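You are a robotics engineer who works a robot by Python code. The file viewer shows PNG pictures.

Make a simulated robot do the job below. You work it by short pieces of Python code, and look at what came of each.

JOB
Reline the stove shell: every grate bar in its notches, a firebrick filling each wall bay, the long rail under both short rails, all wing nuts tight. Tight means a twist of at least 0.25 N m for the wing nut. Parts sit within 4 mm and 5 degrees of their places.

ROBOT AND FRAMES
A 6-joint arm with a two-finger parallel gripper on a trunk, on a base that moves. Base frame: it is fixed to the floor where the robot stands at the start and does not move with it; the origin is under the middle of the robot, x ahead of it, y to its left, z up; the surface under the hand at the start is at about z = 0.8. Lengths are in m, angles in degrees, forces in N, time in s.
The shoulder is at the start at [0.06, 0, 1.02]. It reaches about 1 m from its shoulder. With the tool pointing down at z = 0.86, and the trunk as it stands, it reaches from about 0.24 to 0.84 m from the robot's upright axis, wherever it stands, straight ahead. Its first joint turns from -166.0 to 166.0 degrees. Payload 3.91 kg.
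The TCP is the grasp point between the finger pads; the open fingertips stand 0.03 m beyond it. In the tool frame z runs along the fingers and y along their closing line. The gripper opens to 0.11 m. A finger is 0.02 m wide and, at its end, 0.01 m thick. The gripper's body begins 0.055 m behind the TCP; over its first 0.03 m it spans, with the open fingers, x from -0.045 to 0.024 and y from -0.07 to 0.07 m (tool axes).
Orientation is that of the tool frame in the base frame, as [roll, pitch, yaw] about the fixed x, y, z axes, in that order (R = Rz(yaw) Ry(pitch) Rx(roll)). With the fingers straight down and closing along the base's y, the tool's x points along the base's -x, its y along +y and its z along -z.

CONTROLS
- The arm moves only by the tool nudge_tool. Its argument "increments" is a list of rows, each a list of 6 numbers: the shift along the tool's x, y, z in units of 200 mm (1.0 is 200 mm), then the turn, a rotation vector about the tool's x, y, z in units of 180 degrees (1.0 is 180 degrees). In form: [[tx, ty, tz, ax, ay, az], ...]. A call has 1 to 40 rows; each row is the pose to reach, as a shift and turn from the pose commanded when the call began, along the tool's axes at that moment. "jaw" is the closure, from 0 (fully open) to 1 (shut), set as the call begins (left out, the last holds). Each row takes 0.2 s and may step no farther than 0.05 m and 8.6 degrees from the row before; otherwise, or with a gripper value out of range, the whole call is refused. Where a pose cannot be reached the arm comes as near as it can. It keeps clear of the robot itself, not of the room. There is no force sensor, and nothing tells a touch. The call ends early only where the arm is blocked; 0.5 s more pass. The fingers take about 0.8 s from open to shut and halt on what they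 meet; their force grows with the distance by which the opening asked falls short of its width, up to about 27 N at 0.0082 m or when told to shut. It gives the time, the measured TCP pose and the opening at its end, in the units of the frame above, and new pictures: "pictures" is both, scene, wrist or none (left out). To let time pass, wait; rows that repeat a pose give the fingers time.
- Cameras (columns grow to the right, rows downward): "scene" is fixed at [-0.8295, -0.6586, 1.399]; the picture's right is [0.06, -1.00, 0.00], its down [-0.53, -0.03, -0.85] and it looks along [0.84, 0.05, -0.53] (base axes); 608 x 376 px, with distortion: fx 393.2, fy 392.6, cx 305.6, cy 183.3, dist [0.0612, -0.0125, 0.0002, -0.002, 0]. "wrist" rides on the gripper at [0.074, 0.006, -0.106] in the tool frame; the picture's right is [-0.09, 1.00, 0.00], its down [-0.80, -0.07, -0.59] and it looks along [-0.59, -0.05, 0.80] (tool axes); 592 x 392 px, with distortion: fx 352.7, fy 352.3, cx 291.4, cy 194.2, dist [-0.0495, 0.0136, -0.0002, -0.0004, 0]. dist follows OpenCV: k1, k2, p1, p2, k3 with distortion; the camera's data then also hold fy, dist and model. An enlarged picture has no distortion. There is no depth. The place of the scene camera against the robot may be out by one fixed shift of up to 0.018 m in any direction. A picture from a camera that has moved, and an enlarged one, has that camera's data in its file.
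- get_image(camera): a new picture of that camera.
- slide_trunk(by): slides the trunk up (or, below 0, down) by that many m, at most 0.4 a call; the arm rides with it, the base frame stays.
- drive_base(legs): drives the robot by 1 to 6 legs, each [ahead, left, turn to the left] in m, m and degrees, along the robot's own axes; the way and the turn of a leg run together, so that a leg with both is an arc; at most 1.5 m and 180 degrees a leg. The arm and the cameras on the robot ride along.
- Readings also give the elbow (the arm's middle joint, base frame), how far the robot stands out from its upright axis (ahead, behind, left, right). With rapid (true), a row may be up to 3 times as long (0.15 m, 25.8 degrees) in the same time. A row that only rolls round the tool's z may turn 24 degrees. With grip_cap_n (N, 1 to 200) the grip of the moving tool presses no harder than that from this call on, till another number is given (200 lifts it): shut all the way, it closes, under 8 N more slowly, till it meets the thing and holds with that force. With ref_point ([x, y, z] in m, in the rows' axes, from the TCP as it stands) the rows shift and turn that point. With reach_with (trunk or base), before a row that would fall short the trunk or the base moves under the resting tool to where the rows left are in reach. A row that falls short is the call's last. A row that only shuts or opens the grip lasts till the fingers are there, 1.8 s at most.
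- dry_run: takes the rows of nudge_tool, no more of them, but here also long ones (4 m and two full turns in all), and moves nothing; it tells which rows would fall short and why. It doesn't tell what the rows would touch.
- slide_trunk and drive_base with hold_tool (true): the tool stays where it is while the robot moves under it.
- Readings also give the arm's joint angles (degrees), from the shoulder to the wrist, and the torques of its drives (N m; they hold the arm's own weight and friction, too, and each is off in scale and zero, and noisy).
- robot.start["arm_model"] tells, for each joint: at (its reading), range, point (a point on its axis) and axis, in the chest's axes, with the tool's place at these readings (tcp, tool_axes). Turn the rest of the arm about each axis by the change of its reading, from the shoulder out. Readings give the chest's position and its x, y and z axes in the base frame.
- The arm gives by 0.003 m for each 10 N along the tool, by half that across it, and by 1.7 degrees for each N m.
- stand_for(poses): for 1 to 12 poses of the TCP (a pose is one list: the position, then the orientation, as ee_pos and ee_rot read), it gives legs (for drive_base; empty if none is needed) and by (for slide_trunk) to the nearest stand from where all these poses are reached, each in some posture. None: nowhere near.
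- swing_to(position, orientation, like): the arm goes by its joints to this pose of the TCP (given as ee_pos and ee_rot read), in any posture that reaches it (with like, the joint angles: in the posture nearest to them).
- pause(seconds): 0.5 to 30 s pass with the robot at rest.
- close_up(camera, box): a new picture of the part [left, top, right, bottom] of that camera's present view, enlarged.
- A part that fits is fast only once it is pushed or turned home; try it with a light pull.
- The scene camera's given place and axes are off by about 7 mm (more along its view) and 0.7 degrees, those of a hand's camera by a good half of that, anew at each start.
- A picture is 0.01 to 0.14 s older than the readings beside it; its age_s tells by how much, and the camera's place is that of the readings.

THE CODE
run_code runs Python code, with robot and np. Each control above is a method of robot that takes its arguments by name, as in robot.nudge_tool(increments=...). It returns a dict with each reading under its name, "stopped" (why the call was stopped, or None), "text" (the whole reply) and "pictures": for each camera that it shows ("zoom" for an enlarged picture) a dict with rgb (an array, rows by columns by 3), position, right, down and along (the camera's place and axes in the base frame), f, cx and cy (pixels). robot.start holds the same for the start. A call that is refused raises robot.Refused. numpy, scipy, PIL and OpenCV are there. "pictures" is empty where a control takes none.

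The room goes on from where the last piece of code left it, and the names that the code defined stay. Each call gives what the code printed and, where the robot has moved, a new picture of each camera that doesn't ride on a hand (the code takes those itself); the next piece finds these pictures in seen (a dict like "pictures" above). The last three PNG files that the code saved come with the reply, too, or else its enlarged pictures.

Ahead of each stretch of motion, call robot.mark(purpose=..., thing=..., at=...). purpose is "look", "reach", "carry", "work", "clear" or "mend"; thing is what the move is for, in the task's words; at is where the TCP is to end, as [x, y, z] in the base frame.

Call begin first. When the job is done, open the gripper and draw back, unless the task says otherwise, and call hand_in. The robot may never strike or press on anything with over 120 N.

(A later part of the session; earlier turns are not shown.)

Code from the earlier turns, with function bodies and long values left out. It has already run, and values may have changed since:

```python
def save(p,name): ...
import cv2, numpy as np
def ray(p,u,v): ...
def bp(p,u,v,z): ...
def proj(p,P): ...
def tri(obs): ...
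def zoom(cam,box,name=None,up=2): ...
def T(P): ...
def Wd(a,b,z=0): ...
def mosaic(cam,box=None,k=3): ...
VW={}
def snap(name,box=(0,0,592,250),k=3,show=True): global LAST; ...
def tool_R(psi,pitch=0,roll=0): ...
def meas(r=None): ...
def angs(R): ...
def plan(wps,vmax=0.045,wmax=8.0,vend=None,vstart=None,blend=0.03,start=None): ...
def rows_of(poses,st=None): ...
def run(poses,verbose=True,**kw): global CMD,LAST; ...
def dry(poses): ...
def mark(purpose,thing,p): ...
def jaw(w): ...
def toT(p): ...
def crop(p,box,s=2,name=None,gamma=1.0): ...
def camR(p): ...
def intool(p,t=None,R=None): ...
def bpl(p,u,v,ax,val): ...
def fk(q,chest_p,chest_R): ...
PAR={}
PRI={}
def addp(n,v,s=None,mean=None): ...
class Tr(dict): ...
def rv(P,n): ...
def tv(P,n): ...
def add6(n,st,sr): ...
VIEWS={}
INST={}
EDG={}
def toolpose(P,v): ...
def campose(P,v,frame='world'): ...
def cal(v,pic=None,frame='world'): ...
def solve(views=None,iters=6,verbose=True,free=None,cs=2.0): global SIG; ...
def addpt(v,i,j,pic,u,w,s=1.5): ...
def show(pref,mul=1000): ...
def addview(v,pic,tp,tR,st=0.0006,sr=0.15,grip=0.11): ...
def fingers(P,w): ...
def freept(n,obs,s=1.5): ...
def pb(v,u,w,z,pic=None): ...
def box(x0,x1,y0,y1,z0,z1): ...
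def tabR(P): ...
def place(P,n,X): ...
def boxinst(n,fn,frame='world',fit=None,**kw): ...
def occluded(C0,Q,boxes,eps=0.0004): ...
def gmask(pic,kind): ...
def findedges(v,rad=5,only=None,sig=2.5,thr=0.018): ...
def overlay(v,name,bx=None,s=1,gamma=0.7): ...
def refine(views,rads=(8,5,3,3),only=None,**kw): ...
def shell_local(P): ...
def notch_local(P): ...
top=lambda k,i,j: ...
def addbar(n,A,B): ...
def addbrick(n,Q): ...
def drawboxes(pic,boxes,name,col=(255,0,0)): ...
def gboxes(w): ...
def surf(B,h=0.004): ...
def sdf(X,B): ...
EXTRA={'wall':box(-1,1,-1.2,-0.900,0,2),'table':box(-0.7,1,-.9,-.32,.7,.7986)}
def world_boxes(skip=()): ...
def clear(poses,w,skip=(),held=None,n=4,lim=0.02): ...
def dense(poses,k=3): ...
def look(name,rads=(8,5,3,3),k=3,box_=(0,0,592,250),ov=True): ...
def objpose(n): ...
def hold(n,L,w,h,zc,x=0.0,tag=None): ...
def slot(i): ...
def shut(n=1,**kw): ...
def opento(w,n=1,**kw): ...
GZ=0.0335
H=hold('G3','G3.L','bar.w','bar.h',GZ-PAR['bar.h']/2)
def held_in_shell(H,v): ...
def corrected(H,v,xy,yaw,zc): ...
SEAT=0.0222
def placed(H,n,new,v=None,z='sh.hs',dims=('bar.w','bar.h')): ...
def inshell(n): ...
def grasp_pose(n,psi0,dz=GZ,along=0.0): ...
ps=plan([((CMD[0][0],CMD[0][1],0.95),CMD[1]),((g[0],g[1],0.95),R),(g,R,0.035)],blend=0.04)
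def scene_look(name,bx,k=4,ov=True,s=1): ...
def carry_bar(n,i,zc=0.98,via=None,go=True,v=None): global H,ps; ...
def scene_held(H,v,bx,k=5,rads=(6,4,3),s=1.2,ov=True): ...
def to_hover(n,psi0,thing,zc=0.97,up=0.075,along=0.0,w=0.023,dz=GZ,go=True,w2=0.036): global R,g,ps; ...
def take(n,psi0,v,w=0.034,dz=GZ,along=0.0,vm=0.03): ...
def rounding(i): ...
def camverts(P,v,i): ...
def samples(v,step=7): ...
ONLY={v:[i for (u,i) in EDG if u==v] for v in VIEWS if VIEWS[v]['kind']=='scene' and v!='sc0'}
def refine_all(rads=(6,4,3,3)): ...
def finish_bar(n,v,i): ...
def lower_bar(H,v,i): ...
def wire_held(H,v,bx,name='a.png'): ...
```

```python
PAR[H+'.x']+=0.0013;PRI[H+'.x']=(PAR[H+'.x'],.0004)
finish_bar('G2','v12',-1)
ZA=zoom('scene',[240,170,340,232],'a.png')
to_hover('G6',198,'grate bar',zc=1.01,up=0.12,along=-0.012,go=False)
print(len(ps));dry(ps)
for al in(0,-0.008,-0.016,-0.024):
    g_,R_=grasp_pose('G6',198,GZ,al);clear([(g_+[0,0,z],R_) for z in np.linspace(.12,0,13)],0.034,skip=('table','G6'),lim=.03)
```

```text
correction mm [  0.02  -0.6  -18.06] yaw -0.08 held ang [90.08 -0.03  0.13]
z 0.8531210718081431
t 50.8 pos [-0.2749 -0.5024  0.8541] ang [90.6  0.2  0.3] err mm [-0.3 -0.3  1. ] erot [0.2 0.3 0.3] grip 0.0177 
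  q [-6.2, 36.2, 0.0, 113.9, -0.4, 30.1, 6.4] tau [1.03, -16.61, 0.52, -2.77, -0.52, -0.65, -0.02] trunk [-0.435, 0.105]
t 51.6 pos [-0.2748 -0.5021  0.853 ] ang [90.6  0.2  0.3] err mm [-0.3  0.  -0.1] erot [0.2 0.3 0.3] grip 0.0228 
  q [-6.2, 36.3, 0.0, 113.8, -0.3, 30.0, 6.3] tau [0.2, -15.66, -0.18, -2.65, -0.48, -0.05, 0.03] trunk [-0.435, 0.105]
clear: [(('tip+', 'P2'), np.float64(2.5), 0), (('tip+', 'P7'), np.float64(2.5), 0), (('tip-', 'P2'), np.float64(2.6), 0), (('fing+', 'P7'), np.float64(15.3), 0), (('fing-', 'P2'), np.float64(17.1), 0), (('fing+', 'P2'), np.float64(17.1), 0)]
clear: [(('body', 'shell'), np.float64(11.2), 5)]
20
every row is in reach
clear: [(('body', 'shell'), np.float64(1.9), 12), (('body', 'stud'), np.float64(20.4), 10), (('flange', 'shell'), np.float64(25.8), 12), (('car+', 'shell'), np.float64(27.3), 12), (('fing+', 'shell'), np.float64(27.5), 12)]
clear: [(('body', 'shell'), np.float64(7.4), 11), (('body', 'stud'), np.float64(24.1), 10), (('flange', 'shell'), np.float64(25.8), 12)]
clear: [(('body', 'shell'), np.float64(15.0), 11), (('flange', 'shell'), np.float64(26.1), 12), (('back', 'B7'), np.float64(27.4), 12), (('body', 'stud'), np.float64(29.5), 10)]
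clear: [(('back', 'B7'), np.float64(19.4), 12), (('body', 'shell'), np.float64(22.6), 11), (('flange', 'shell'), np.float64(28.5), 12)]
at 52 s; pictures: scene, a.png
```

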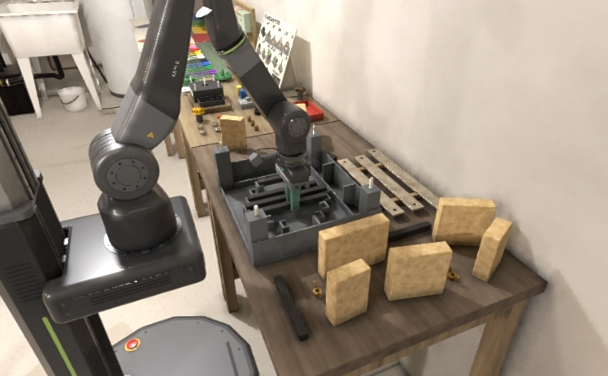

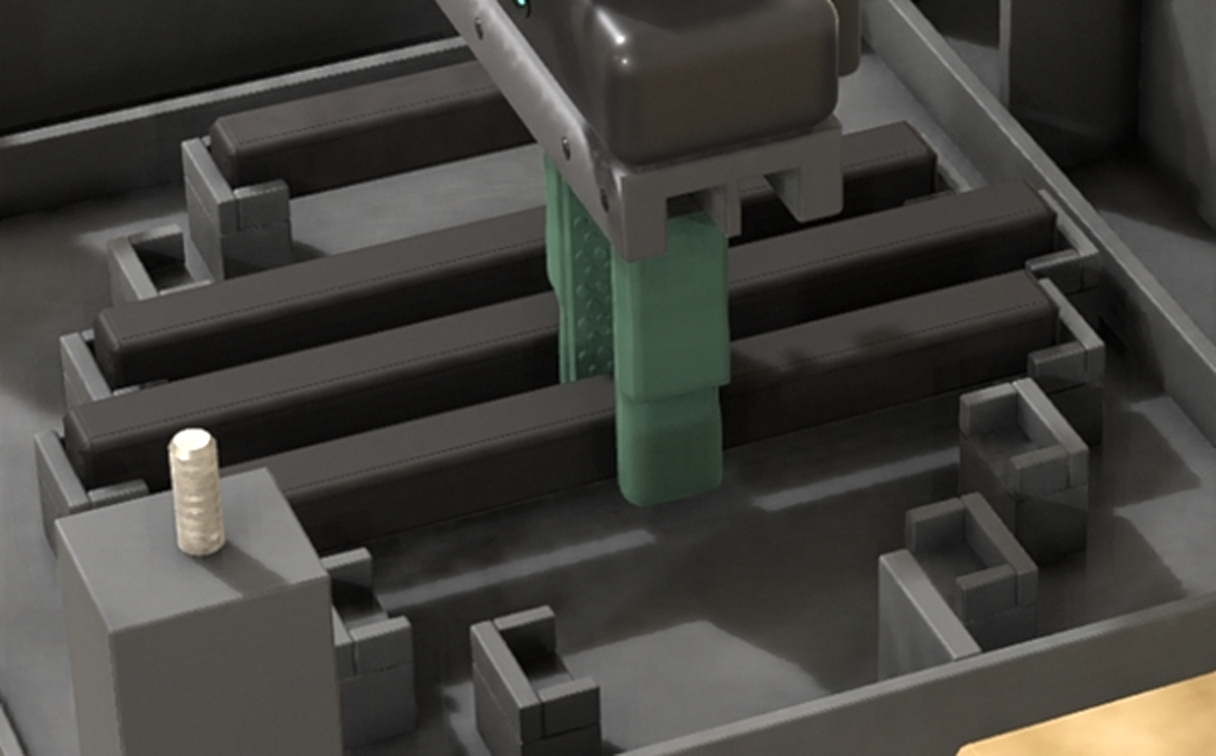

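```python
EXTRA['nut4']=box(-0.045,0.008,-0.673,-0.649,0.798,0.822)
EXTRA['rails']=box(-0.43,-0.075,-0.872,-0.715,0.798,0.826)
to_hover('G6',198,'grate bar',zc=1.01,up=0.11,along=-0.013,w2=0.03)
look('v13');show('G6');show('he')
```

```text
clear: [(('tip+', 'P2'), np.float64(2.5), 0), (('tip+', 'P7'), np.float64(2.5), 0), (('tip-', 'P2'), np.float64(2.6), 0), (('fing+', 'P7'), np.float64(15.5), 0), (('fing-', 'P2'), np.float64(17.2), 0), (('fing+', 'P2'), np.float64(17.3), 0)]
clear: [(('fing+', 'nut4'), np.float64(7.4), 7), (('tip+', 'nut4'), np.float64(8.2), 6), (('body', 'shell'), np.float64(12.1), 5)]
t 56.2 pos [-0.0084 -0.7071  0.9415] ang [-161.7    0.1    0.2] err mm [ 0.7  0.9 -0.5] erot [-0.22  0.03  0.21] grip 0.0228 
  q [-29.0, 49.5, 0.0, 64.0, -0.1, 66.2, -78.9] tau [-0.22, -26.0, -0.19, -7.47, -0.86, -0.04, 0.03] trunk [-0.435, 0.105]
v13.x=-0.00(0.36) v13.rx=-0.04(0.13) v13.y=-0.20(0.43) v13.ry=0.05(0.11) v13.z=-0.10(0.44) v13.rz=-0.02(0.08)
G6.x=-21.45(0.60) G6.y=-711.83(0.43) G6.yaw=18.21(0.19) G6.L=98.41(1.12)
he.x=9.99(0.33) he.rx=0.34(0.06) he.y=-1.77(0.23) he.ry=-0.00(0.08) he.z=-11.62(0.49) he.rz=-0.03(0.06) he.f=0.02(1.08)
at 56 s; pictures: scene, w_v13.png
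```

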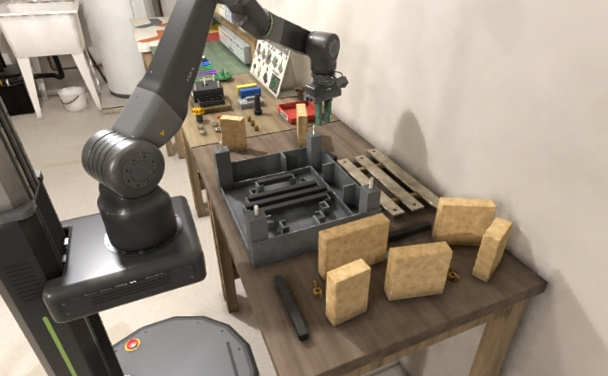

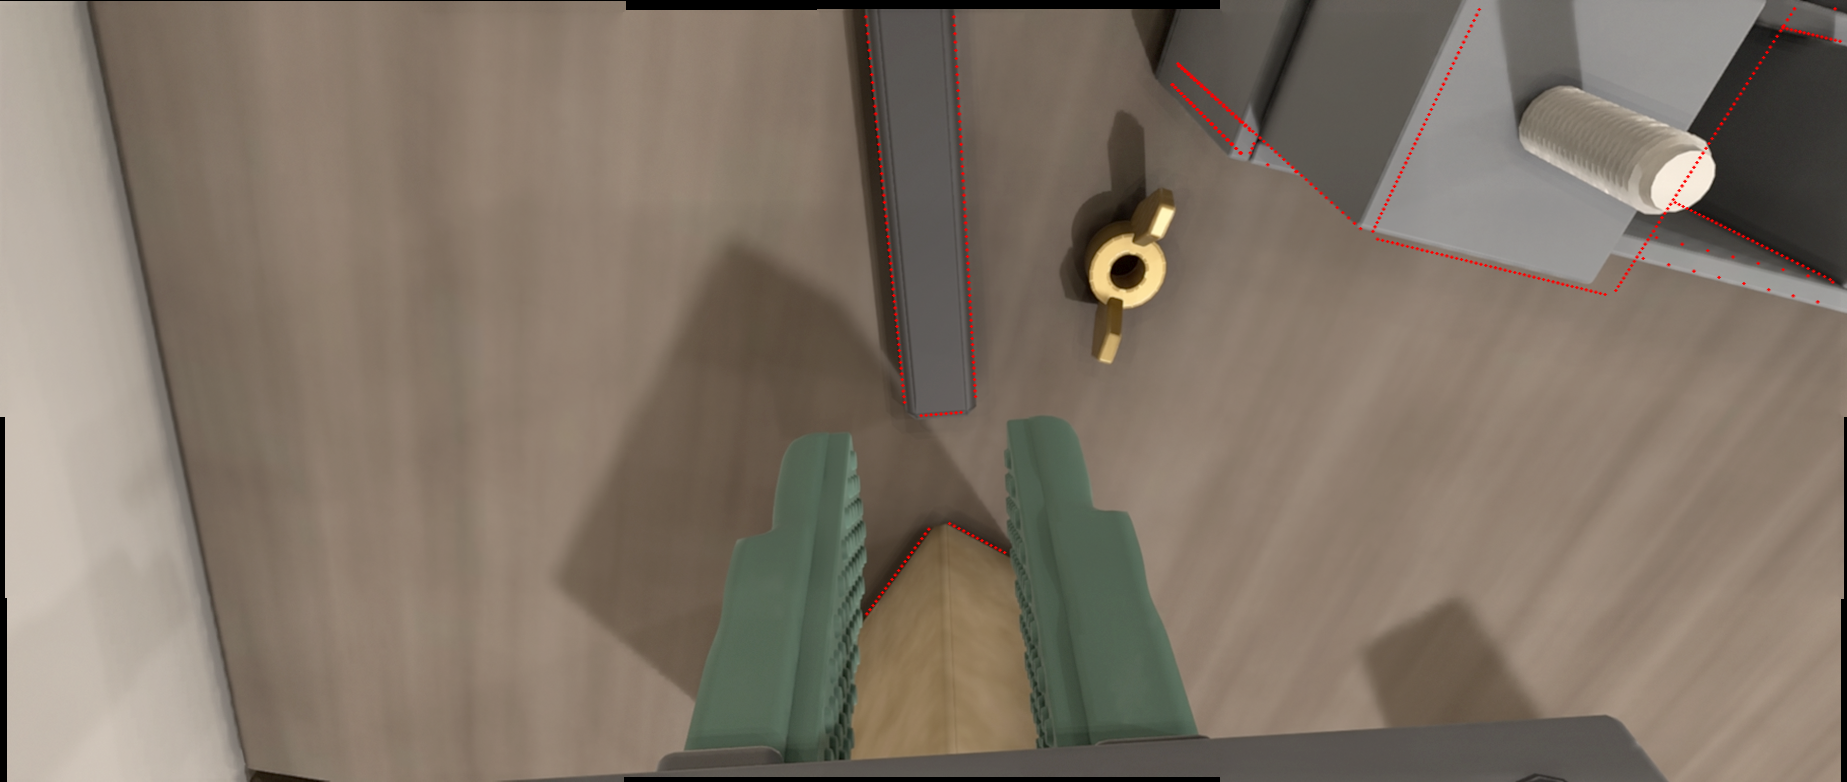

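```python
addp('sh.hpb',0.1195,.01)
def shell_local(P):
    g=lambda k:P['sh.'+k];B=[];wy1=g('wy0')+g('wx1')-g('wx0')
    for s in(-1,1):
        B+=[box(s*g('px0'),s*g('px1'),g('py0'),g('py1'),0,g('hp')),box(s*g('px0'),s*g('px1'),-g('pyb0'),-g('pyb1'),0,g('hpb')),
            box(s*g('wx0'),s*g('wx1'),g('py1'),-wy1,0,g('hw')),box(s*g('kx0'),s*g('kx1'),g('py0'),-g('ky0'),g('hf'),g('hk'))]
        d=g('dL' if s>0 else 'dR');B.append(box(s*g('kx1'),s*g('wx0'),d-g('td'),d+g('td'),g('hf'),g('hw')))
        d=g('dB2' if s>0 else 'dB1');B.append(box(d-g('td'),d+g('td'),-g('ky1'),-g('wy0'),g('hf'),g('hw')))
    B+=[box(-g('wx1'),g('wx1'),-g('wy0'),-wy1,0,g('hw')),box(-g('kx1'),g('kx1'),-g('ky0'),-g('ky1'),g('hf'),g('hk')),box(-g('px0'),g('px0'),g('fy0'),g('fy1'),0,g('hk')),box(-g('wx0'),g('wx0'),-g('wy0'),g('fy1'),0,g('hf'))]
    return np.vstack(B)
for v in VIEWS:
    if VIEWS[v]['kind']=='scene' and v!='sc0': ONLY[v]=[i for (u,i) in EDG if u==v]
PRI['G6.L']=(0.099,.0005)
refine_all((10,6,4,3));show('sh');show('G6');show('tab')
overlay('v13','a.png');
```

```text
median px {'v3': (0.32, 1547), 'v2': (0.31, 1996), 'sc0': (0.28, 2004), 'v1': (0.4, 1199), 'v0': (0.23, 325), 'v4': (0.46, 747), 'v5': (0.72, 969), 'v6': (0.71, 266), 's1': (1.23, 93), 'v7': (0.62, 1100), 'sv7': (0.36, 90), 'v8': (0.31, 293), 'v9': (0.72, 707), 'sv9': (0.53, 35), 'v11': (0.18, 191), 'v12': (0.5, 1022), 'sv12': (0.38, 78), 'v13': (0.31, 365)}
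sh.x=-241.69(0.24) sh.y=-509.69(2.79) sh.yaw=0.35(0.05) sh.px0=143.47(0.19) sh.px1=178.08(0.20) sh.py0=118.72(2.78) sh.py1=157.40(2.78) sh.pyb0=121.50(2.78) sh.pyb1=156.11(2.78) sh.hp=124.59(0.32) sh.hw=69.62(0.16) sh.wx0=178.21(0.16) sh.wx1=182.17(0.16) sh.wy0=156.01(2.78) sh.wy1=156.02(0.00) sh.hk=23.61(0.16) sh.kx0=138.41(0.13) sh.kx1=143.47(0.14) sh.ky0=116.03(2.78) sh.ky1=121.14(2.78) sh.fy0=151.50(2.78) sh.fy1=155.51(2.79) sh.hf=3.99(10.00) sh.dR=-1.08(2.78) sh.dL=-39.24(2.78) sh.dB1=-61.61(0.19) sh.dB2=61.42(0.20) sh.td=2.89(0.05) sh.pitch=32.96(0.03) sh.nx=-0.01(0.05) sh.ny=8.80(2.77) sh.L0=51.35(0.06) sh.L1=78.77(0.09) sh.L2=98.72(0.12) sh.L3=113.71(0.17) sh.nw=10.07(0.04) sh.nt=4.39(0.04) sh.nd=12.31(0.05) sh.hs=21.70(0.15) sh.hn=30.77(0.15) sh.hpb=118.30(0.32)
G6.x=-21.34(0.45) G6.y=-712.35(0.39) G6.yaw=18.28(0.18) G6.L=99.00(0.46)
tab.z=798.89(0.53) tab.rx=-0.09(0.07) tab.ry=0.09(0.05)
at 56 s; pictures: a.png
```

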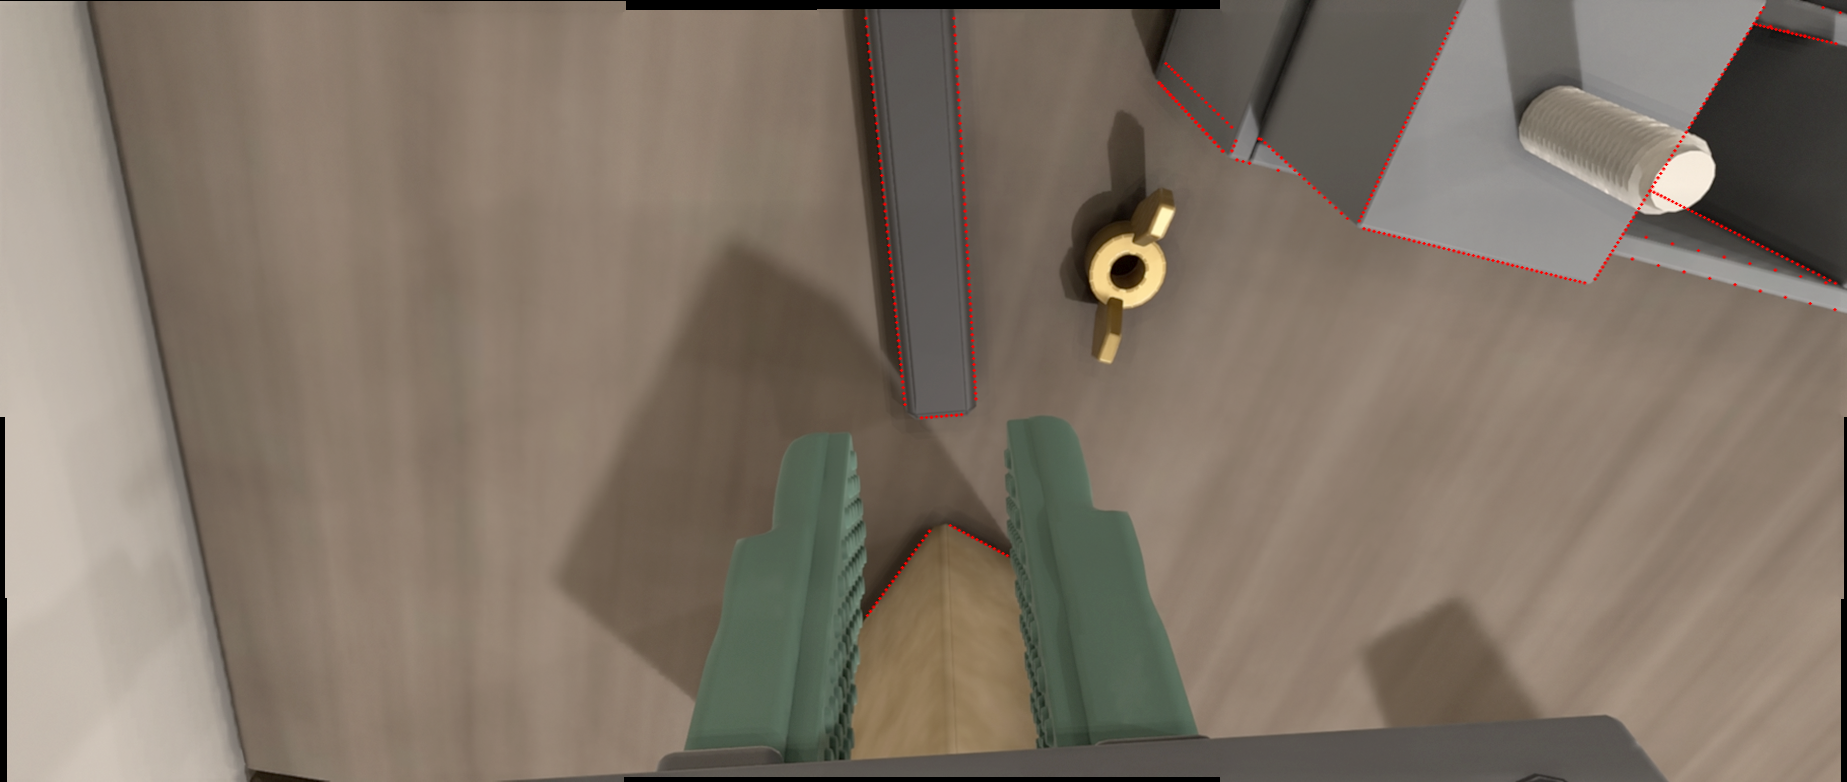

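```python
take('G6',198,'v13',w=0.03,along=-0.013)
carry_bar('G6',-3,1.015,go=False)
```

```text
t 57.8 pos [-0.0081 -0.7081  0.8305] ang [-161.7    0.1   -0.1] err mm [ 0.9  0.2 -1.8] erot [0.06 0.13 0.02] grip 0.0297 
  q [-29.1, 58.6, 0.0, 66.8, -0.1, 54.6, -78.7] tau [0.06, -27.75, 0.01, -6.2, -0.73, -0.05, 0.09] trunk [-0.435, 0.105]
t 58.6 pos [-0.0081 -0.7086  0.8306] ang [-161.7    0.2   -0.1] err mm [ 0.9 -0.4 -1.7] erot [0.03 0.22 0.02] grip 0.0175 
  q [-29.0, 58.7, 0.0, 66.6, -0.2, 54.8, -78.8] tau [0.15, -27.49, 0.3, -5.77, -0.72, -0.01, 0.0] trunk [-0.435, 0.105]
clear: [(('held', 'rails'), np.float64(3.8), 0), (('held', 'notch'), np.float64(8.9), 65), (('body', 'shell'), np.float64(12.2), 2), (('tip+', 'nut4'), np.float64(14.6), 2), (('fing+', 'nut4'), np.float64(15.7), 0), (('held', 'nut4'), np.float64(19.2), 2)]
at 59 s; pictures: scene
```

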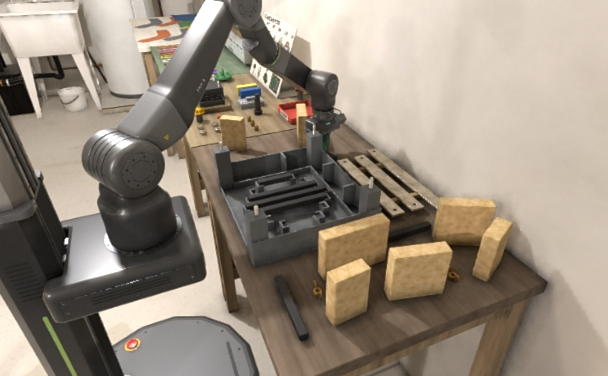

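```python
run(ps)
look('v14');scene_held(H,'v14',(250,170,350,232),k=6,ov=False)
corrected(H,'v14',(PAR['sh.nx']-3*PAR['sh.pitch'],PAR['sh.ny']),90,SEAT+PAR['bar.h']/2);
wire_held(H,'v14',[250,175,350,237])
```

```text
t 63.4 pos [-0.341  -0.5153  0.8721] ang [90.8  0.   0.1] err mm [-0.4 -0.8 -0.1] erot [-0.    0.1   0.45] grip 0.0175 
  q [4.4, 35.0, 0.0, 109.8, -0.3, 35.2, -4.4] tau [-0.3, -16.94, -0.11, -4.22, -0.62, 0.0, 0.1] trunk [-0.435, 0.105]
v14.x=-0.33(0.26) v14.rx=0.06(0.09) v14.y=0.26(0.27) v14.ry=-0.05(0.07) v14.z=0.09(0.27) v14.rz=0.18(0.05)
HG6.x=13.77(0.16) HG6.y=-0.00(0.10) HG6.z=23.84(0.24) HG6.rx=-0.04(0.56) HG6.ry=0.22(0.33) HG6.rz=0.02(0.14)
correction mm [  0.41  -1.16 -19.3 ] yaw -0.16 held ang [90.16  0.37 -0.19]
at 63 s; pictures: scene, w_v14.png, a.png
```

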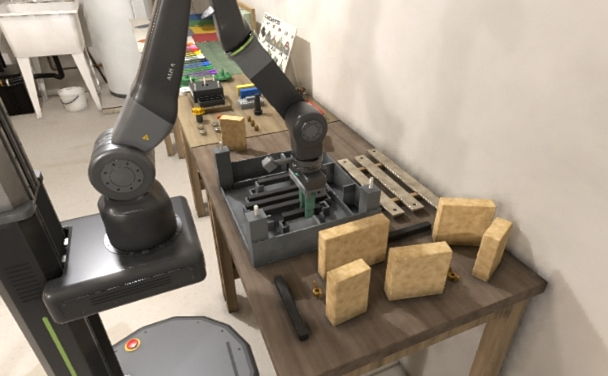

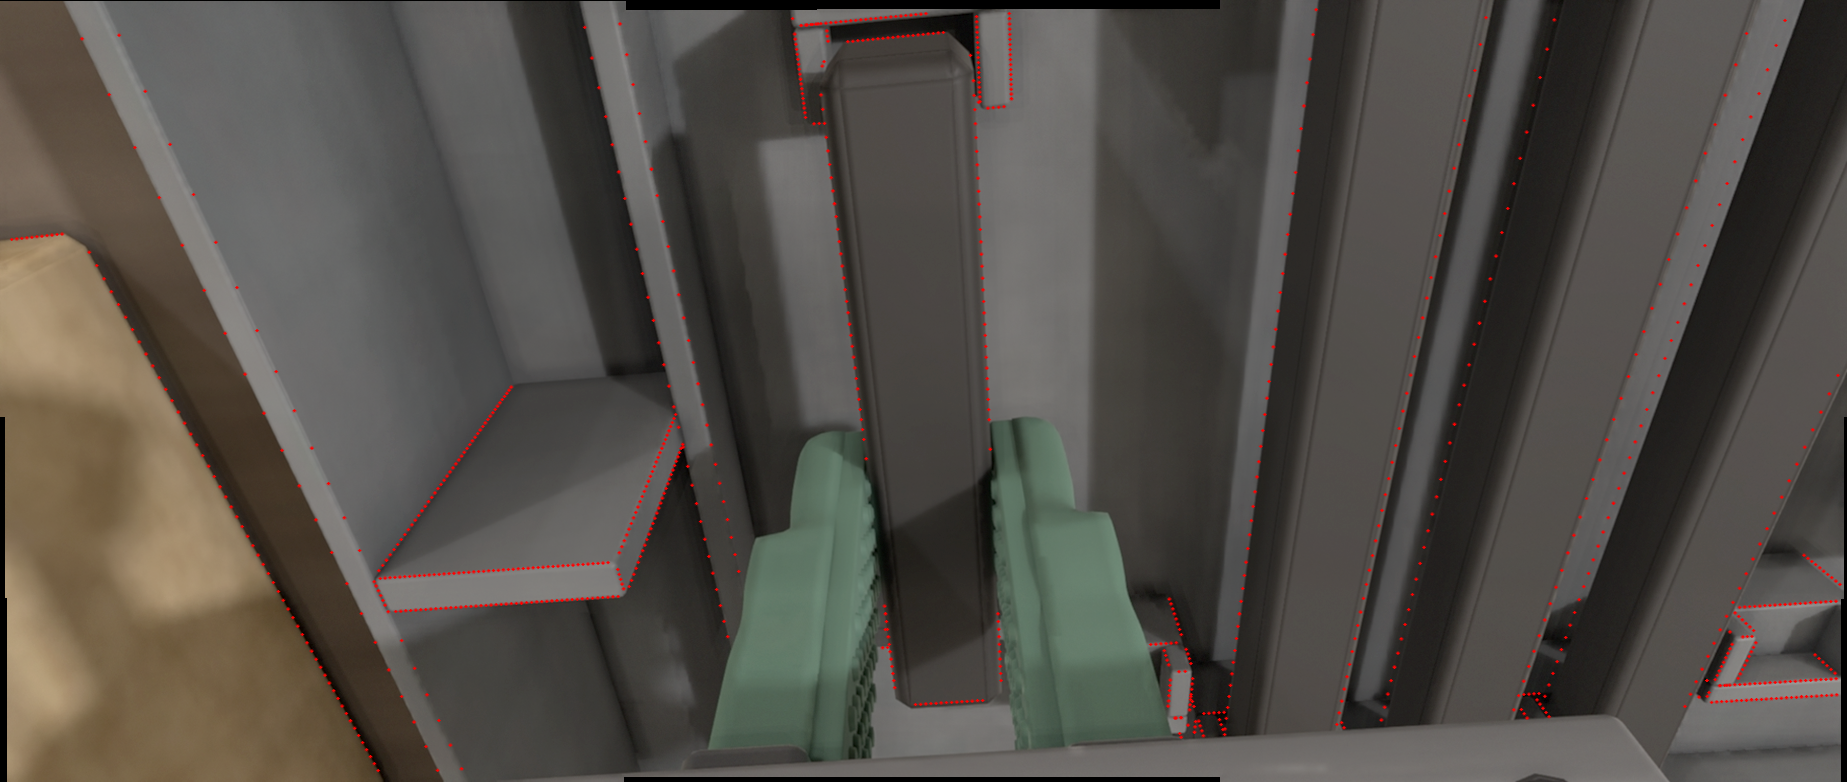

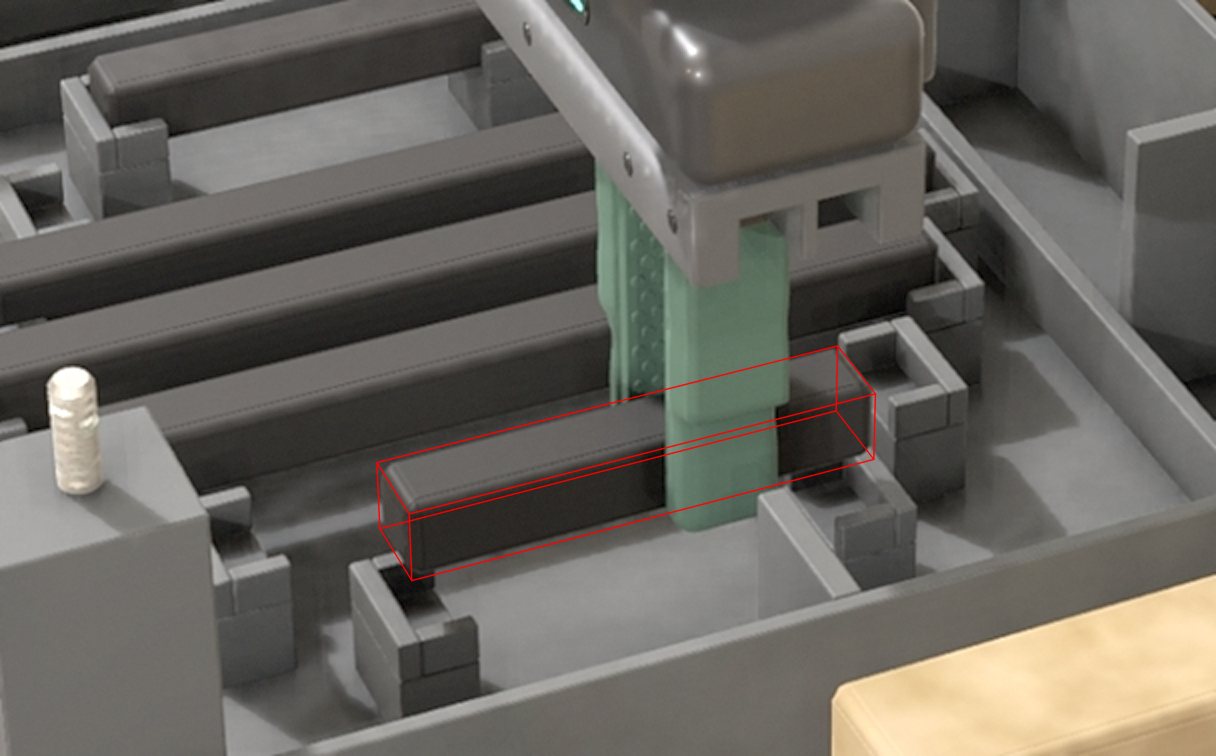

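```python
def endx(v,uv_near,uv_far,zc):
    t=cal(v,frame='tool');r=.0025;out=[]
    for uv,z,s in((uv_near,zc+.0087-r,1),(uv_far,zc-.0087+r,-1)):
        o,d=ray(t,*uv);X=o+d*(z-o[2])/d[2];cs=d[2]/np.hypot(d[0],d[2]);out.append(X[0]-s*r/cs+s*r)
    return np.array(out)*1000,np.mean(out)*1000,(out[0]-out[1])*1000
print('v9',endx('v9',(905,127),(955,751),.0245),endx('v9',(905,150),(955,751),.0245))
print('v14',endx('v14',(895,37),(950,703),.0245))
show('HG4');show('v8');show('v9')
crop(VW['v9'],(780,60,1040,230),4.5,'a.png',0.6);crop(VW['v14'],(780,0,1040,170),4.5,'b.png',0.6);overlay('v8','c.png',(780,0,1100,600),1.6);
```

```text
v9 (array([ 52.5987, -47.3721]), np.float64(2.6132994734391173), np.float64(99.97076299480034)) (array([ 49.766 , -47.3721]), np.float64(1.1969412148320617), np.float64(97.13804647758623))
v14 (array([ 63.1579, -36.0923]), np.float64(13.532805190993358), np.float64(99.25019560554829))
HG4.x=-0.14(0.00) HG4.y=-0.04(0.00) HG4.z=23.79(0.00) HG4.rx=-0.05(0.00) HG4.ry=0.13(0.00) HG4.rz=0.01(0.00)
v8.x=-0.54(0.00) v8.rx=-0.05(0.00) v8.y=-0.25(0.00) v8.ry=0.09(0.00) v8.z=0.09(0.00) v8.rz=0.12(0.00)
v9.x=-0.29(0.00) v9.rx=0.11(0.00) v9.y=0.67(0.00) v9.ry=0.01(0.00) v9.z=0.60(0.00) v9.rz=-0.07(0.00)
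at 63 s; pictures: a.png, b.png, c.png
```

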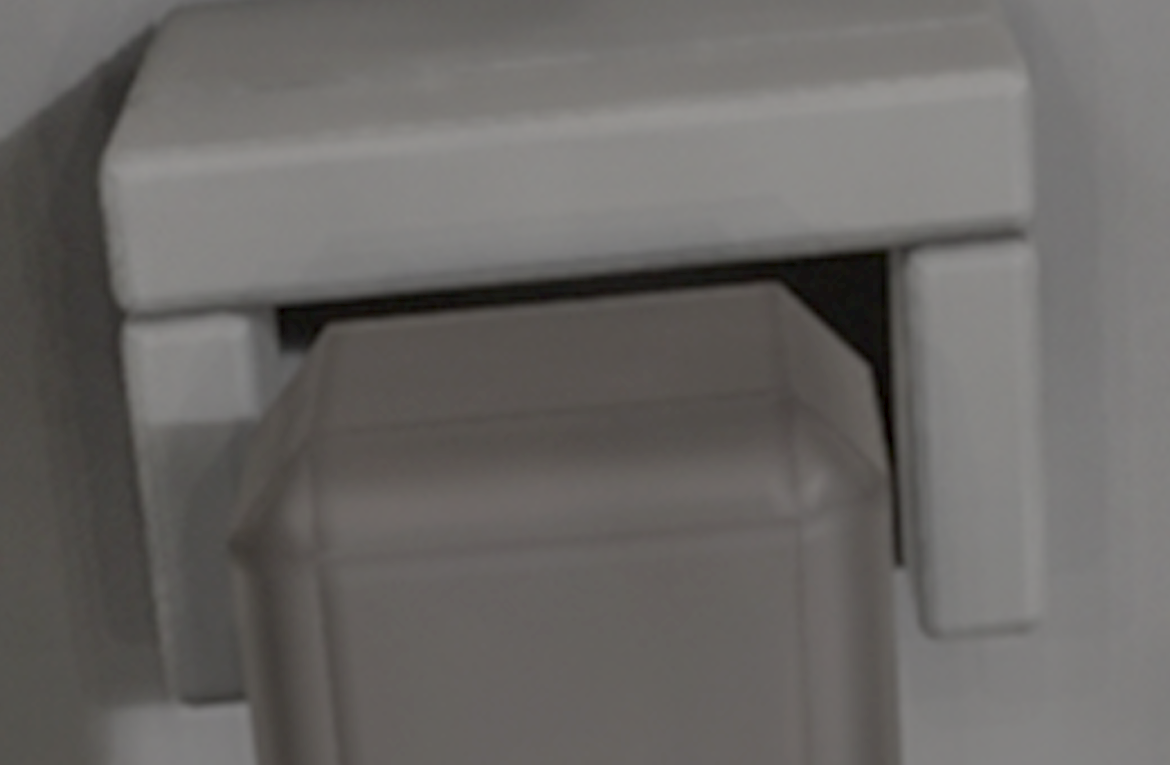

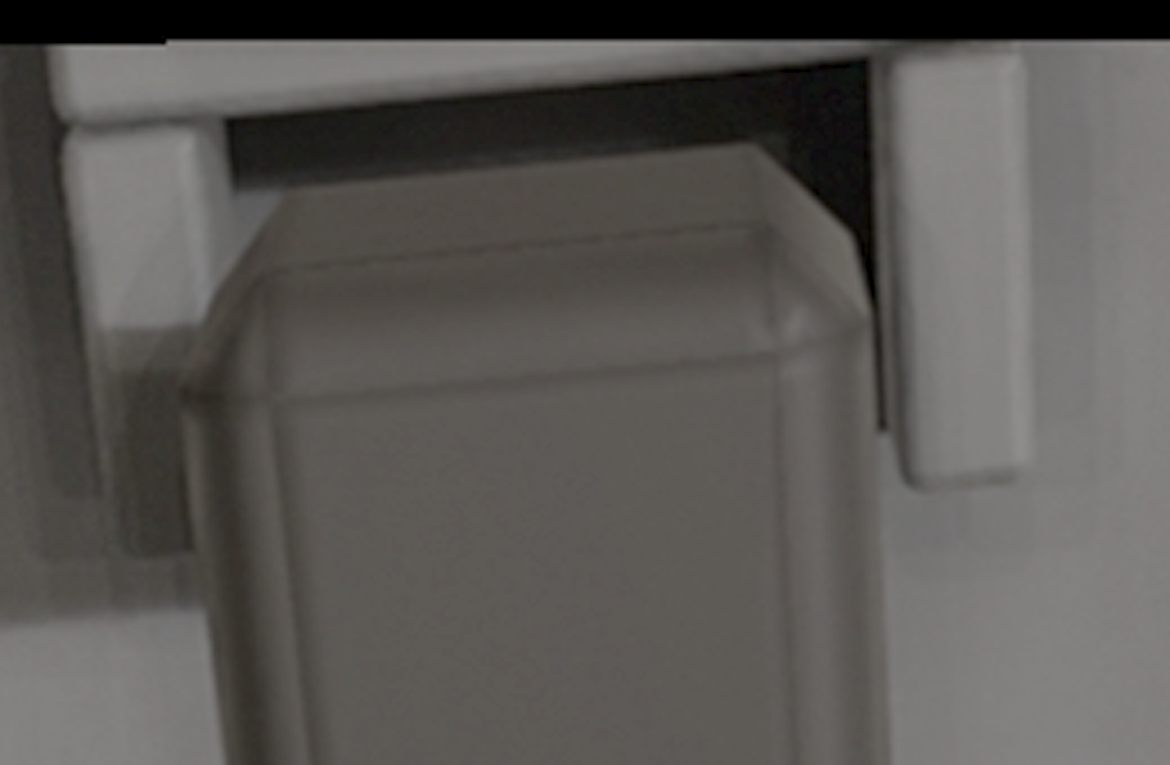

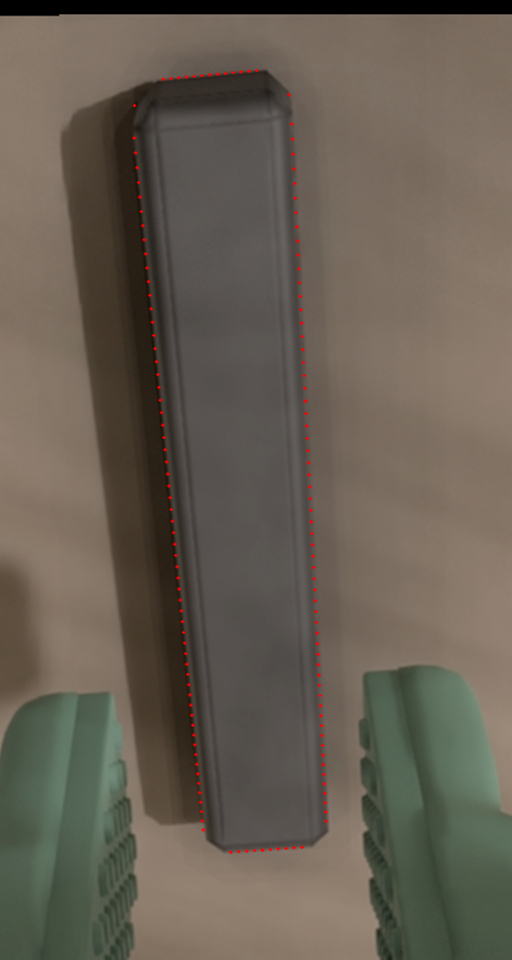

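```python
PAR['HG4.x']=.0026;PRI['HG4.x']=(.0026,.0003);findedges('v9',3);findedges('sv9',3,ONLY['sv9'])
PAR[H+'.x']=.0136
finish_bar('G6','v14',-3)
ZA=zoom('scene',[250,175,350,237],'a.png')
to_hover('G5',90,'grate bar',zc=1.01,up=0.15,along=0.008,go=False,w2=0.03)
print(len(ps));dry(ps)
for al in(0,0.004,0.008,0.012,0.016):
    g_,R_=grasp_pose('G5',90,GZ,al);clear([(g_+[0,0,z],R_) for z in np.linspace(.12,0,13)],0.03,skip=('table','G5'),lim=.03)
```

```text
correction mm [  0.41  -0.99 -19.3 ] yaw -0.16 held ang [90.16  0.37 -0.19]
z 0.8536096357162378
t 64.5 pos [-0.3408 -0.517   0.8548] ang [90.3  0.2  0.2] err mm [-0.6 -1.5  1.2] erot [0.2  0.2  0.11] grip 0.0175 
  q [4.3, 37.9, 0.0, 110.0, -0.3, 32.3, -3.9] tau [-0.13, -18.85, -0.11, -3.96, -0.54, -0.1, 0.0] trunk [-0.435, 0.105]
t 65.3 pos [-0.3412 -0.5162  0.8534] ang [90.3  0.1  0.2] err mm [-1.  -0.7 -0.2] erot [0.1  0.2  0.11] grip 0.0227 
  q [4.3, 37.8, 0.0, 110.0, -0.3, 32.3, -3.9] tau [0.46, -17.54, 0.2, -3.28, -0.49, 0.2, 0.01] trunk [-0.435, 0.105]
clear: [(('tip+', 'P6'), np.float64(2.5), 1), (('tip-', 'P6'), np.float64(2.5), 0), (('tip+', 'notch'), np.float64(15.1), 0), (('tip-', 'notch'), np.float64(15.2), 0), (('fing-', 'P6'), np.float64(18.0), 0), (('fing+', 'P6'), np.float64(18.1), 0), (('tip-', 'shell'), np.float64(19.3), 0), (('fing-', 'shell'), np.float64(19.3), 1)]
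clear: [(('fing+', 'rails'), np.float64(3.2), 7), (('tip+', 'rails'), np.float64(5.4), 6), (('body', 'shell'), np.float64(13.0), 7), (('back', 'B4'), np.float64(17.9), 6)]
11
every row is in reach
clear: [(('fing+', 'rails'), np.float64(3.2), 12), (('tip+', 'rails'), np.float64(5.4), 10), (('back', 'B4'), np.float64(10.7), 10), (('body', 'shell'), np.float64(21.0), 12), (('camera', 'shell'), np.float64(22.2), 12), (('camera', 'B1'), np.float64(23.5), 12), (('flange', 'shell'), np.float64(23.5), 12), (('body', 'B4'), np.float64(24.5), 10)]
clear: [(('fing+', 'rails'), np.float64(3.2), 12), (('tip+', 'rails'), np.float64(5.4), 10), (('back', 'B4'), np.float64(14.3), 10), (('body', 'shell'), np.float64(17.0), 12), (('flange', 'shell'), np.float64(22.1), 12), (('camera', 'shell'), np.float64(22.2), 12), (('camera', 'B1'), np.float64(23.5), 12), (('wrist', 'stud'), np.float64(24.7), 12)]
clear: [(('fing+', 'rails'), np.float64(3.2), 12), (('tip+', 'rails'), np.float64(5.4), 10), (('body', 'shell'), np.float64(13.0), 12), (('back', 'B4'), np.float64(17.8), 10), (('flange', 'shell'), np.float64(21.3), 12), (('camera', 'shell'), np.float64(22.2), 12), (('wrist', 'stud'), np.float64(23.2), 12), (('camera', 'B1'), np.float64(23.5), 12)]
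clear: [(('fing+', 'rails'), np.float64(5.2), 12), (('tip+', 'rails'), np.float64(6.8), 10), (('body', 'shell'), np.float64(9.0), 12), (('flange', 'shell'), np.float64(21.2), 12), (('back', 'B4'), np.float64(21.4), 10), (('car+', 'shell'), np.float64(21.7), 12), (('fing+', 'shell'), np.float64(21.8), 12), (('flange', 'stud'), np.float64(22.0), 12)]
clear: [(('body', 'shell'), np.float64(5.0), 12), (('fing+', 'rails'), np.float64(8.7), 12), (('tip+', 'rails'), np.float64(9.7), 10), (('fing+', 'shell'), np.float64(18.2), 12), (('car+', 'shell'), np.float64(18.5), 12), (('body', 'stud'), np.float64(19.8), 10), (('flange', 'stud'), np.float64(20.0), 12), (('tip+', 'shell'), np.float64(20.4), 12)]
at 65 s; pictures: scene, a.png
```

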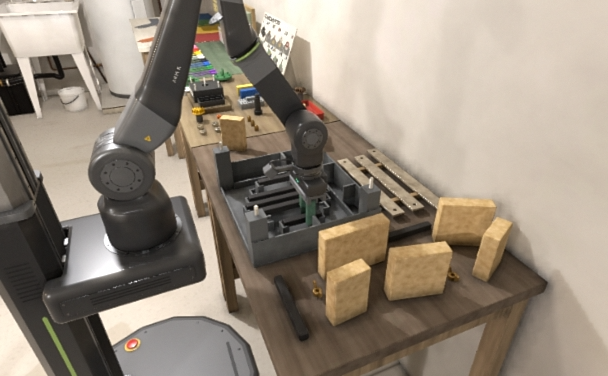

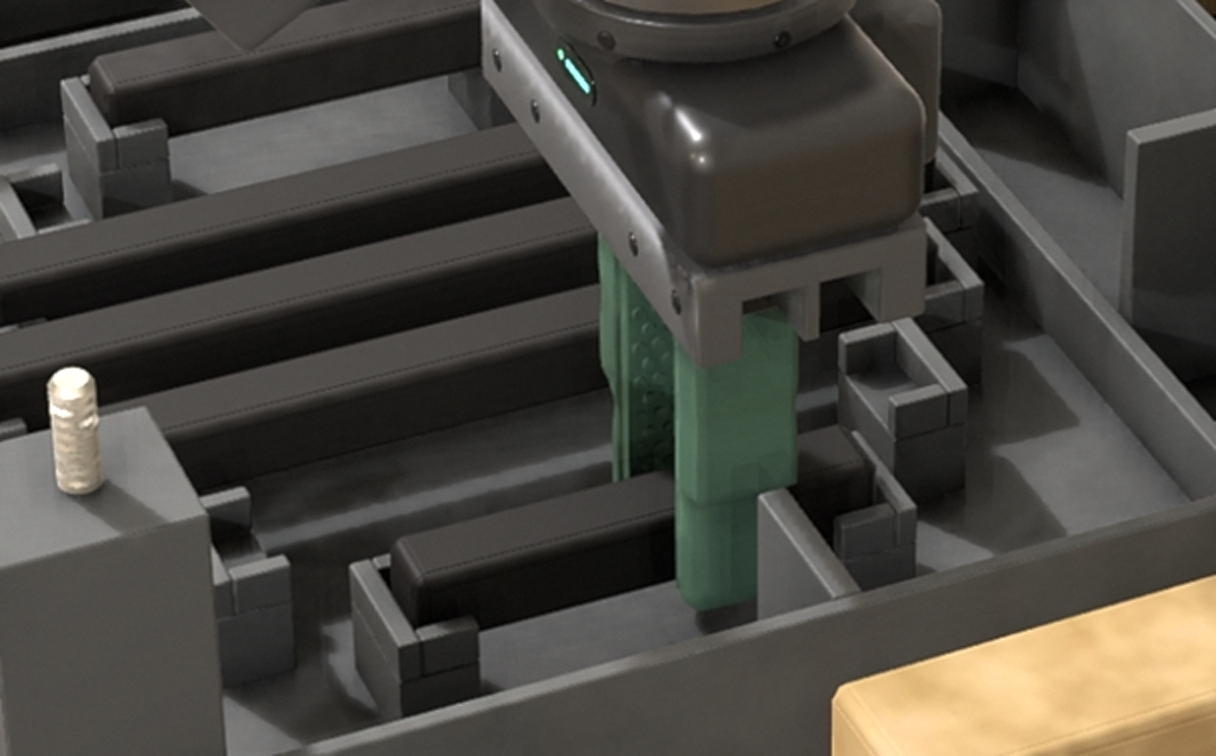

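```python
EXTRA['rails']=box(-0.41,-0.075,-0.82,-0.715,0.798,0.826)
to_hover('G5',90,'grate bar',zc=1.01,up=0.15,along=0.006,w2=0.03)
PRI['G5.L']=(0.1535,.0008);PRI['G1.L']=(0.1535,.0008)
look('v15');show('G5');show('he')
```

```text
clear: [(('tip+', 'P6'), np.float64(2.5), 1), (('tip-', 'P6'), np.float64(2.5), 0), (('tip+', 'notch'), np.float64(15.1), 0), (('tip-', 'notch'), np.float64(15.2), 0), (('fing-', 'P6'), np.float64(18.0), 0), (('fing+', 'P6'), np.float64(18.1), 0), (('tip-', 'shell'), np.float64(19.3), 0), (('fing-', 'shell'), np.float64(19.3), 1)]
clear: [(('body', 'shell'), np.float64(15.0), 7), (('back', 'B4'), np.float64(16.1), 6)]
t 68.6 pos [-0.46   -0.706   0.9834] ang [90.3  0.1  0.2] err mm [0.4 0.9 0.5] erot [0.1  0.2  0.24] grip 0.0227 
  q [14.7, 45.4, 0.0, 64.3, -0.2, 70.3, -14.4] tau [0.07, -24.96, 0.46, -7.63, -0.94, -0.04, 0.06] trunk [-0.435, 0.105]
v15.x=0.28(0.35) v15.rx=0.00(0.09) v15.y=0.87(0.34) v15.ry=0.04(0.09) v15.z=0.15(0.38) v15.rz=0.04(0.07)
G5.x=-460.63(0.35) G5.y=-714.15(0.79) G5.yaw=-89.71(0.15) G5.L=153.55(0.79)
he.x=10.13(0.29) he.rx=0.35(0.05) he.y=-1.81(0.21) he.ry=0.01(0.07) he.z=-11.67(0.44) he.rz=-0.08(0.05) he.f=-0.10(0.99)
at 69 s; pictures: scene, w_v15.png
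```

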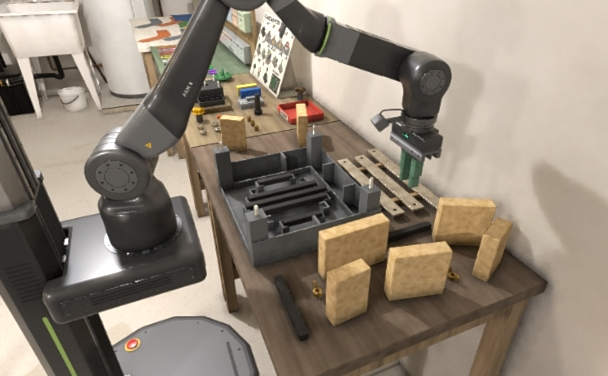

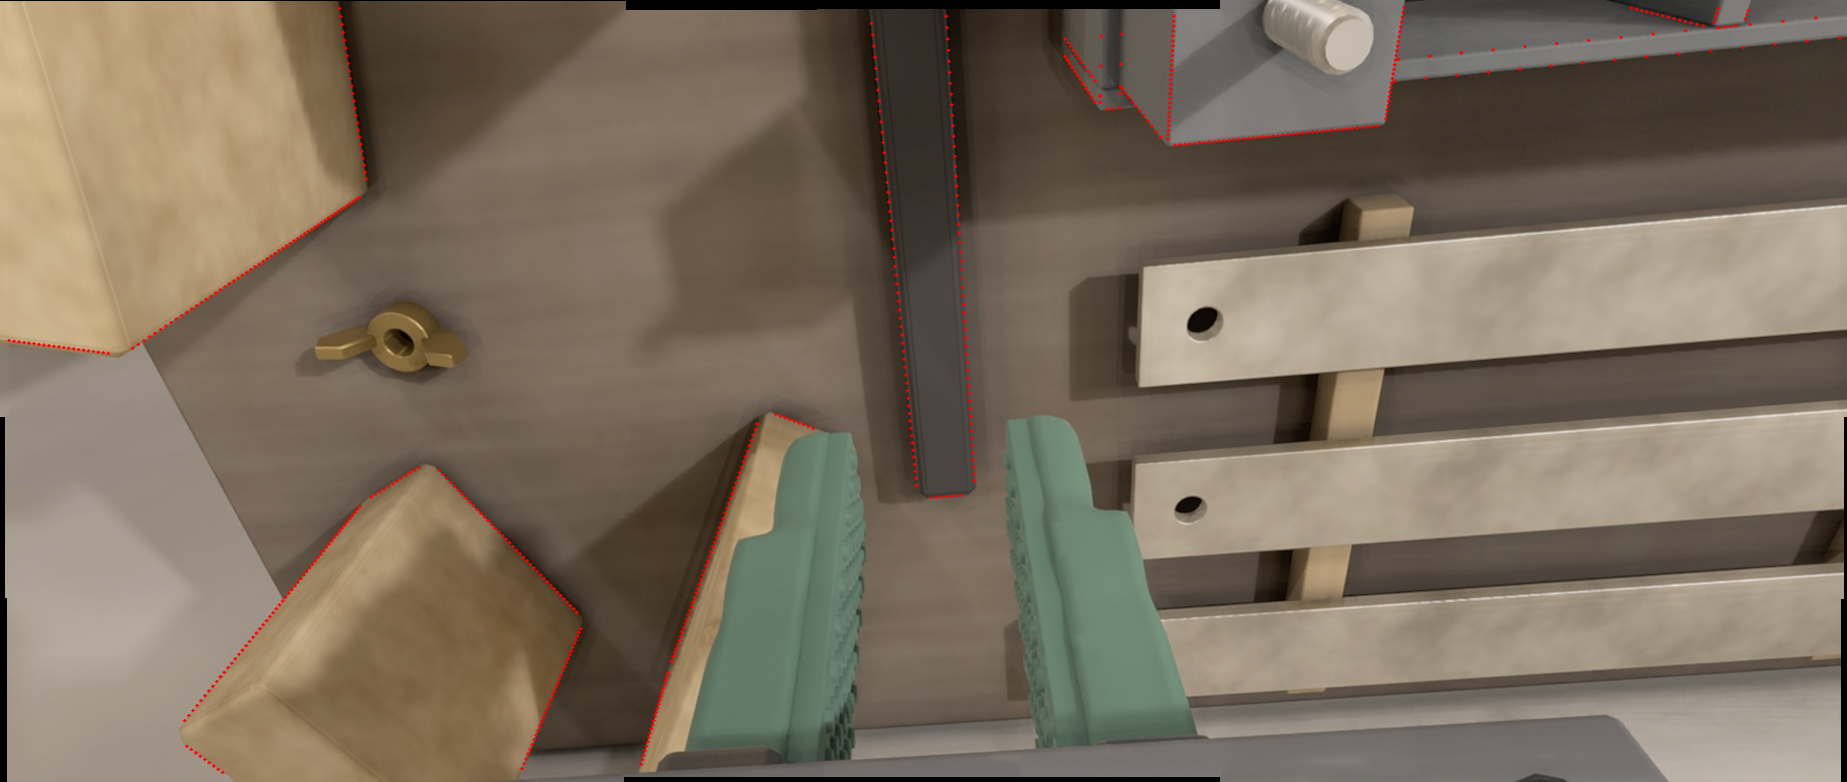

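```python
take('G5',90,'v15',w=0.03,along=0.006,vm=0.035)
carry_bar('G5',-2,1.015)
look('v16');
def scene_held(H,v,bx,k=6,rads=(9,6,4,3),s=1.2,ov=False,up=2):
    name='s'+v;m=scene_look(name,bx,k=k,ov=False);n='W'+H+v
    VIEWS[name]['pic']=crop(m,(0,0,m['rgb'].shape[1],m['rgb'].shape[0]),up)
    def fn(P):
        p,R=toolpose(P,v);return INST[H]['fn'](P)@R.T+p
    INST[n]=dict(INST[H]);INST[n].update(fn=fn,frame='world')
    w=VIEWS[v]['grip']
    def gf(P):
        p,R=toolpose(PAR,v);return np.vstack(gboxes(w))@R.T+p
    boxinst('g'+v,gf,fit=lambda k,i,j:False)
    VIEWS[name]['inst']+=[n,'g'+v];ONLY[name]=[n]
    for rad in rads:
        findedges(name,rad,only=[n],thr=0.008,sig=3.5);solve(views=[name,v],iters=2,verbose=False,free=lambda q:q.startswith(H+'.') or q.startswith(v+'.'))
    show(H+'.')
    if ov: overlay(name,'s_%s.png'%name,s=1)
scene_held(H,'v16',(245,172,345,234))
corrected(H,'v16',(PAR['sh.nx']-2*PAR['sh.pitch'],PAR['sh.ny']),90,SEAT+PAR['bar.h']/2);
wire_held(H,'v16',[245,172,345,234])
```

```text
t 70.3 pos [-0.4607 -0.7087  0.8338] ang [90.3  0.2  0.2] err mm [-0.1 -0.5  1.3] erot [0.2  0.2  0.01] grip 0.0295 
  q [14.7, 57.4, 0.0, 69.1, -0.2, 53.5, -14.4] tau [-0.36, -27.05, -0.2, -5.91, -0.72, 0.03, 0.08] trunk [-0.435, 0.105]
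t 71.0 pos [-0.4608 -0.7086  0.834 ] ang [90.7  0.3  0. ] err mm [-0.2 -0.5  1.5] erot [0.3  0.   0.41] grip 0.0176 
  q [14.7, 57.4, 0.0, 69.1, -0.1, 53.6, -14.9] tau [0.28, -26.82, 0.3, -6.3, -0.76, 0.0, 0.02] trunk [-0.435, 0.105]
clear: [(('tip-', 'P6'), np.float64(7.2), 44), (('held', 'notch'), np.float64(8.9), 44), (('tip+', 'P2'), np.float64(10.6), 44), (('held', 'P6'), np.float64(14.4), 44), (('back', 'B4'), np.float64(15.2), 2), (('body', 'shell'), np.float64(15.7), 0), (('held', 'P2'), np.float64(17.1), 44), (('held', 'B4'), np.float64(17.8), 9)]
t 74.3 pos [-0.3066 -0.4964  0.8728] ang [90.7  0.3  0.1] err mm [ 1.2 -0.8  1.1] erot [0.3  0.1  0.31] grip 0.0176 
  q [-0.8, 33.3, 0.0, 113.7, -0.1, 33.3, 0.7] tau [0.84, -17.71, -0.08, -3.94, -0.64, 0.05, 0.0] trunk [-0.435, 0.105]
v16.x=0.40(0.22) v16.rx=0.01(0.10) v16.y=-0.54(0.22) v16.ry=0.06(0.07) v16.z=0.09(0.22) v16.rz=0.11(0.05)
HG5.x=-5.60(0.27) HG5.y=-0.03(0.11) HG5.z=25.17(0.18) HG5.rx=0.01(0.56) HG5.ry=0.07(0.20) HG5.rz=0.13(0.12)
correction mm [ -0.41   0.21 -17.76] yaw 0.0 held ang [90.    0.16 -0.02]
at 74 s; pictures: scene, w_v16.png, a.png
```

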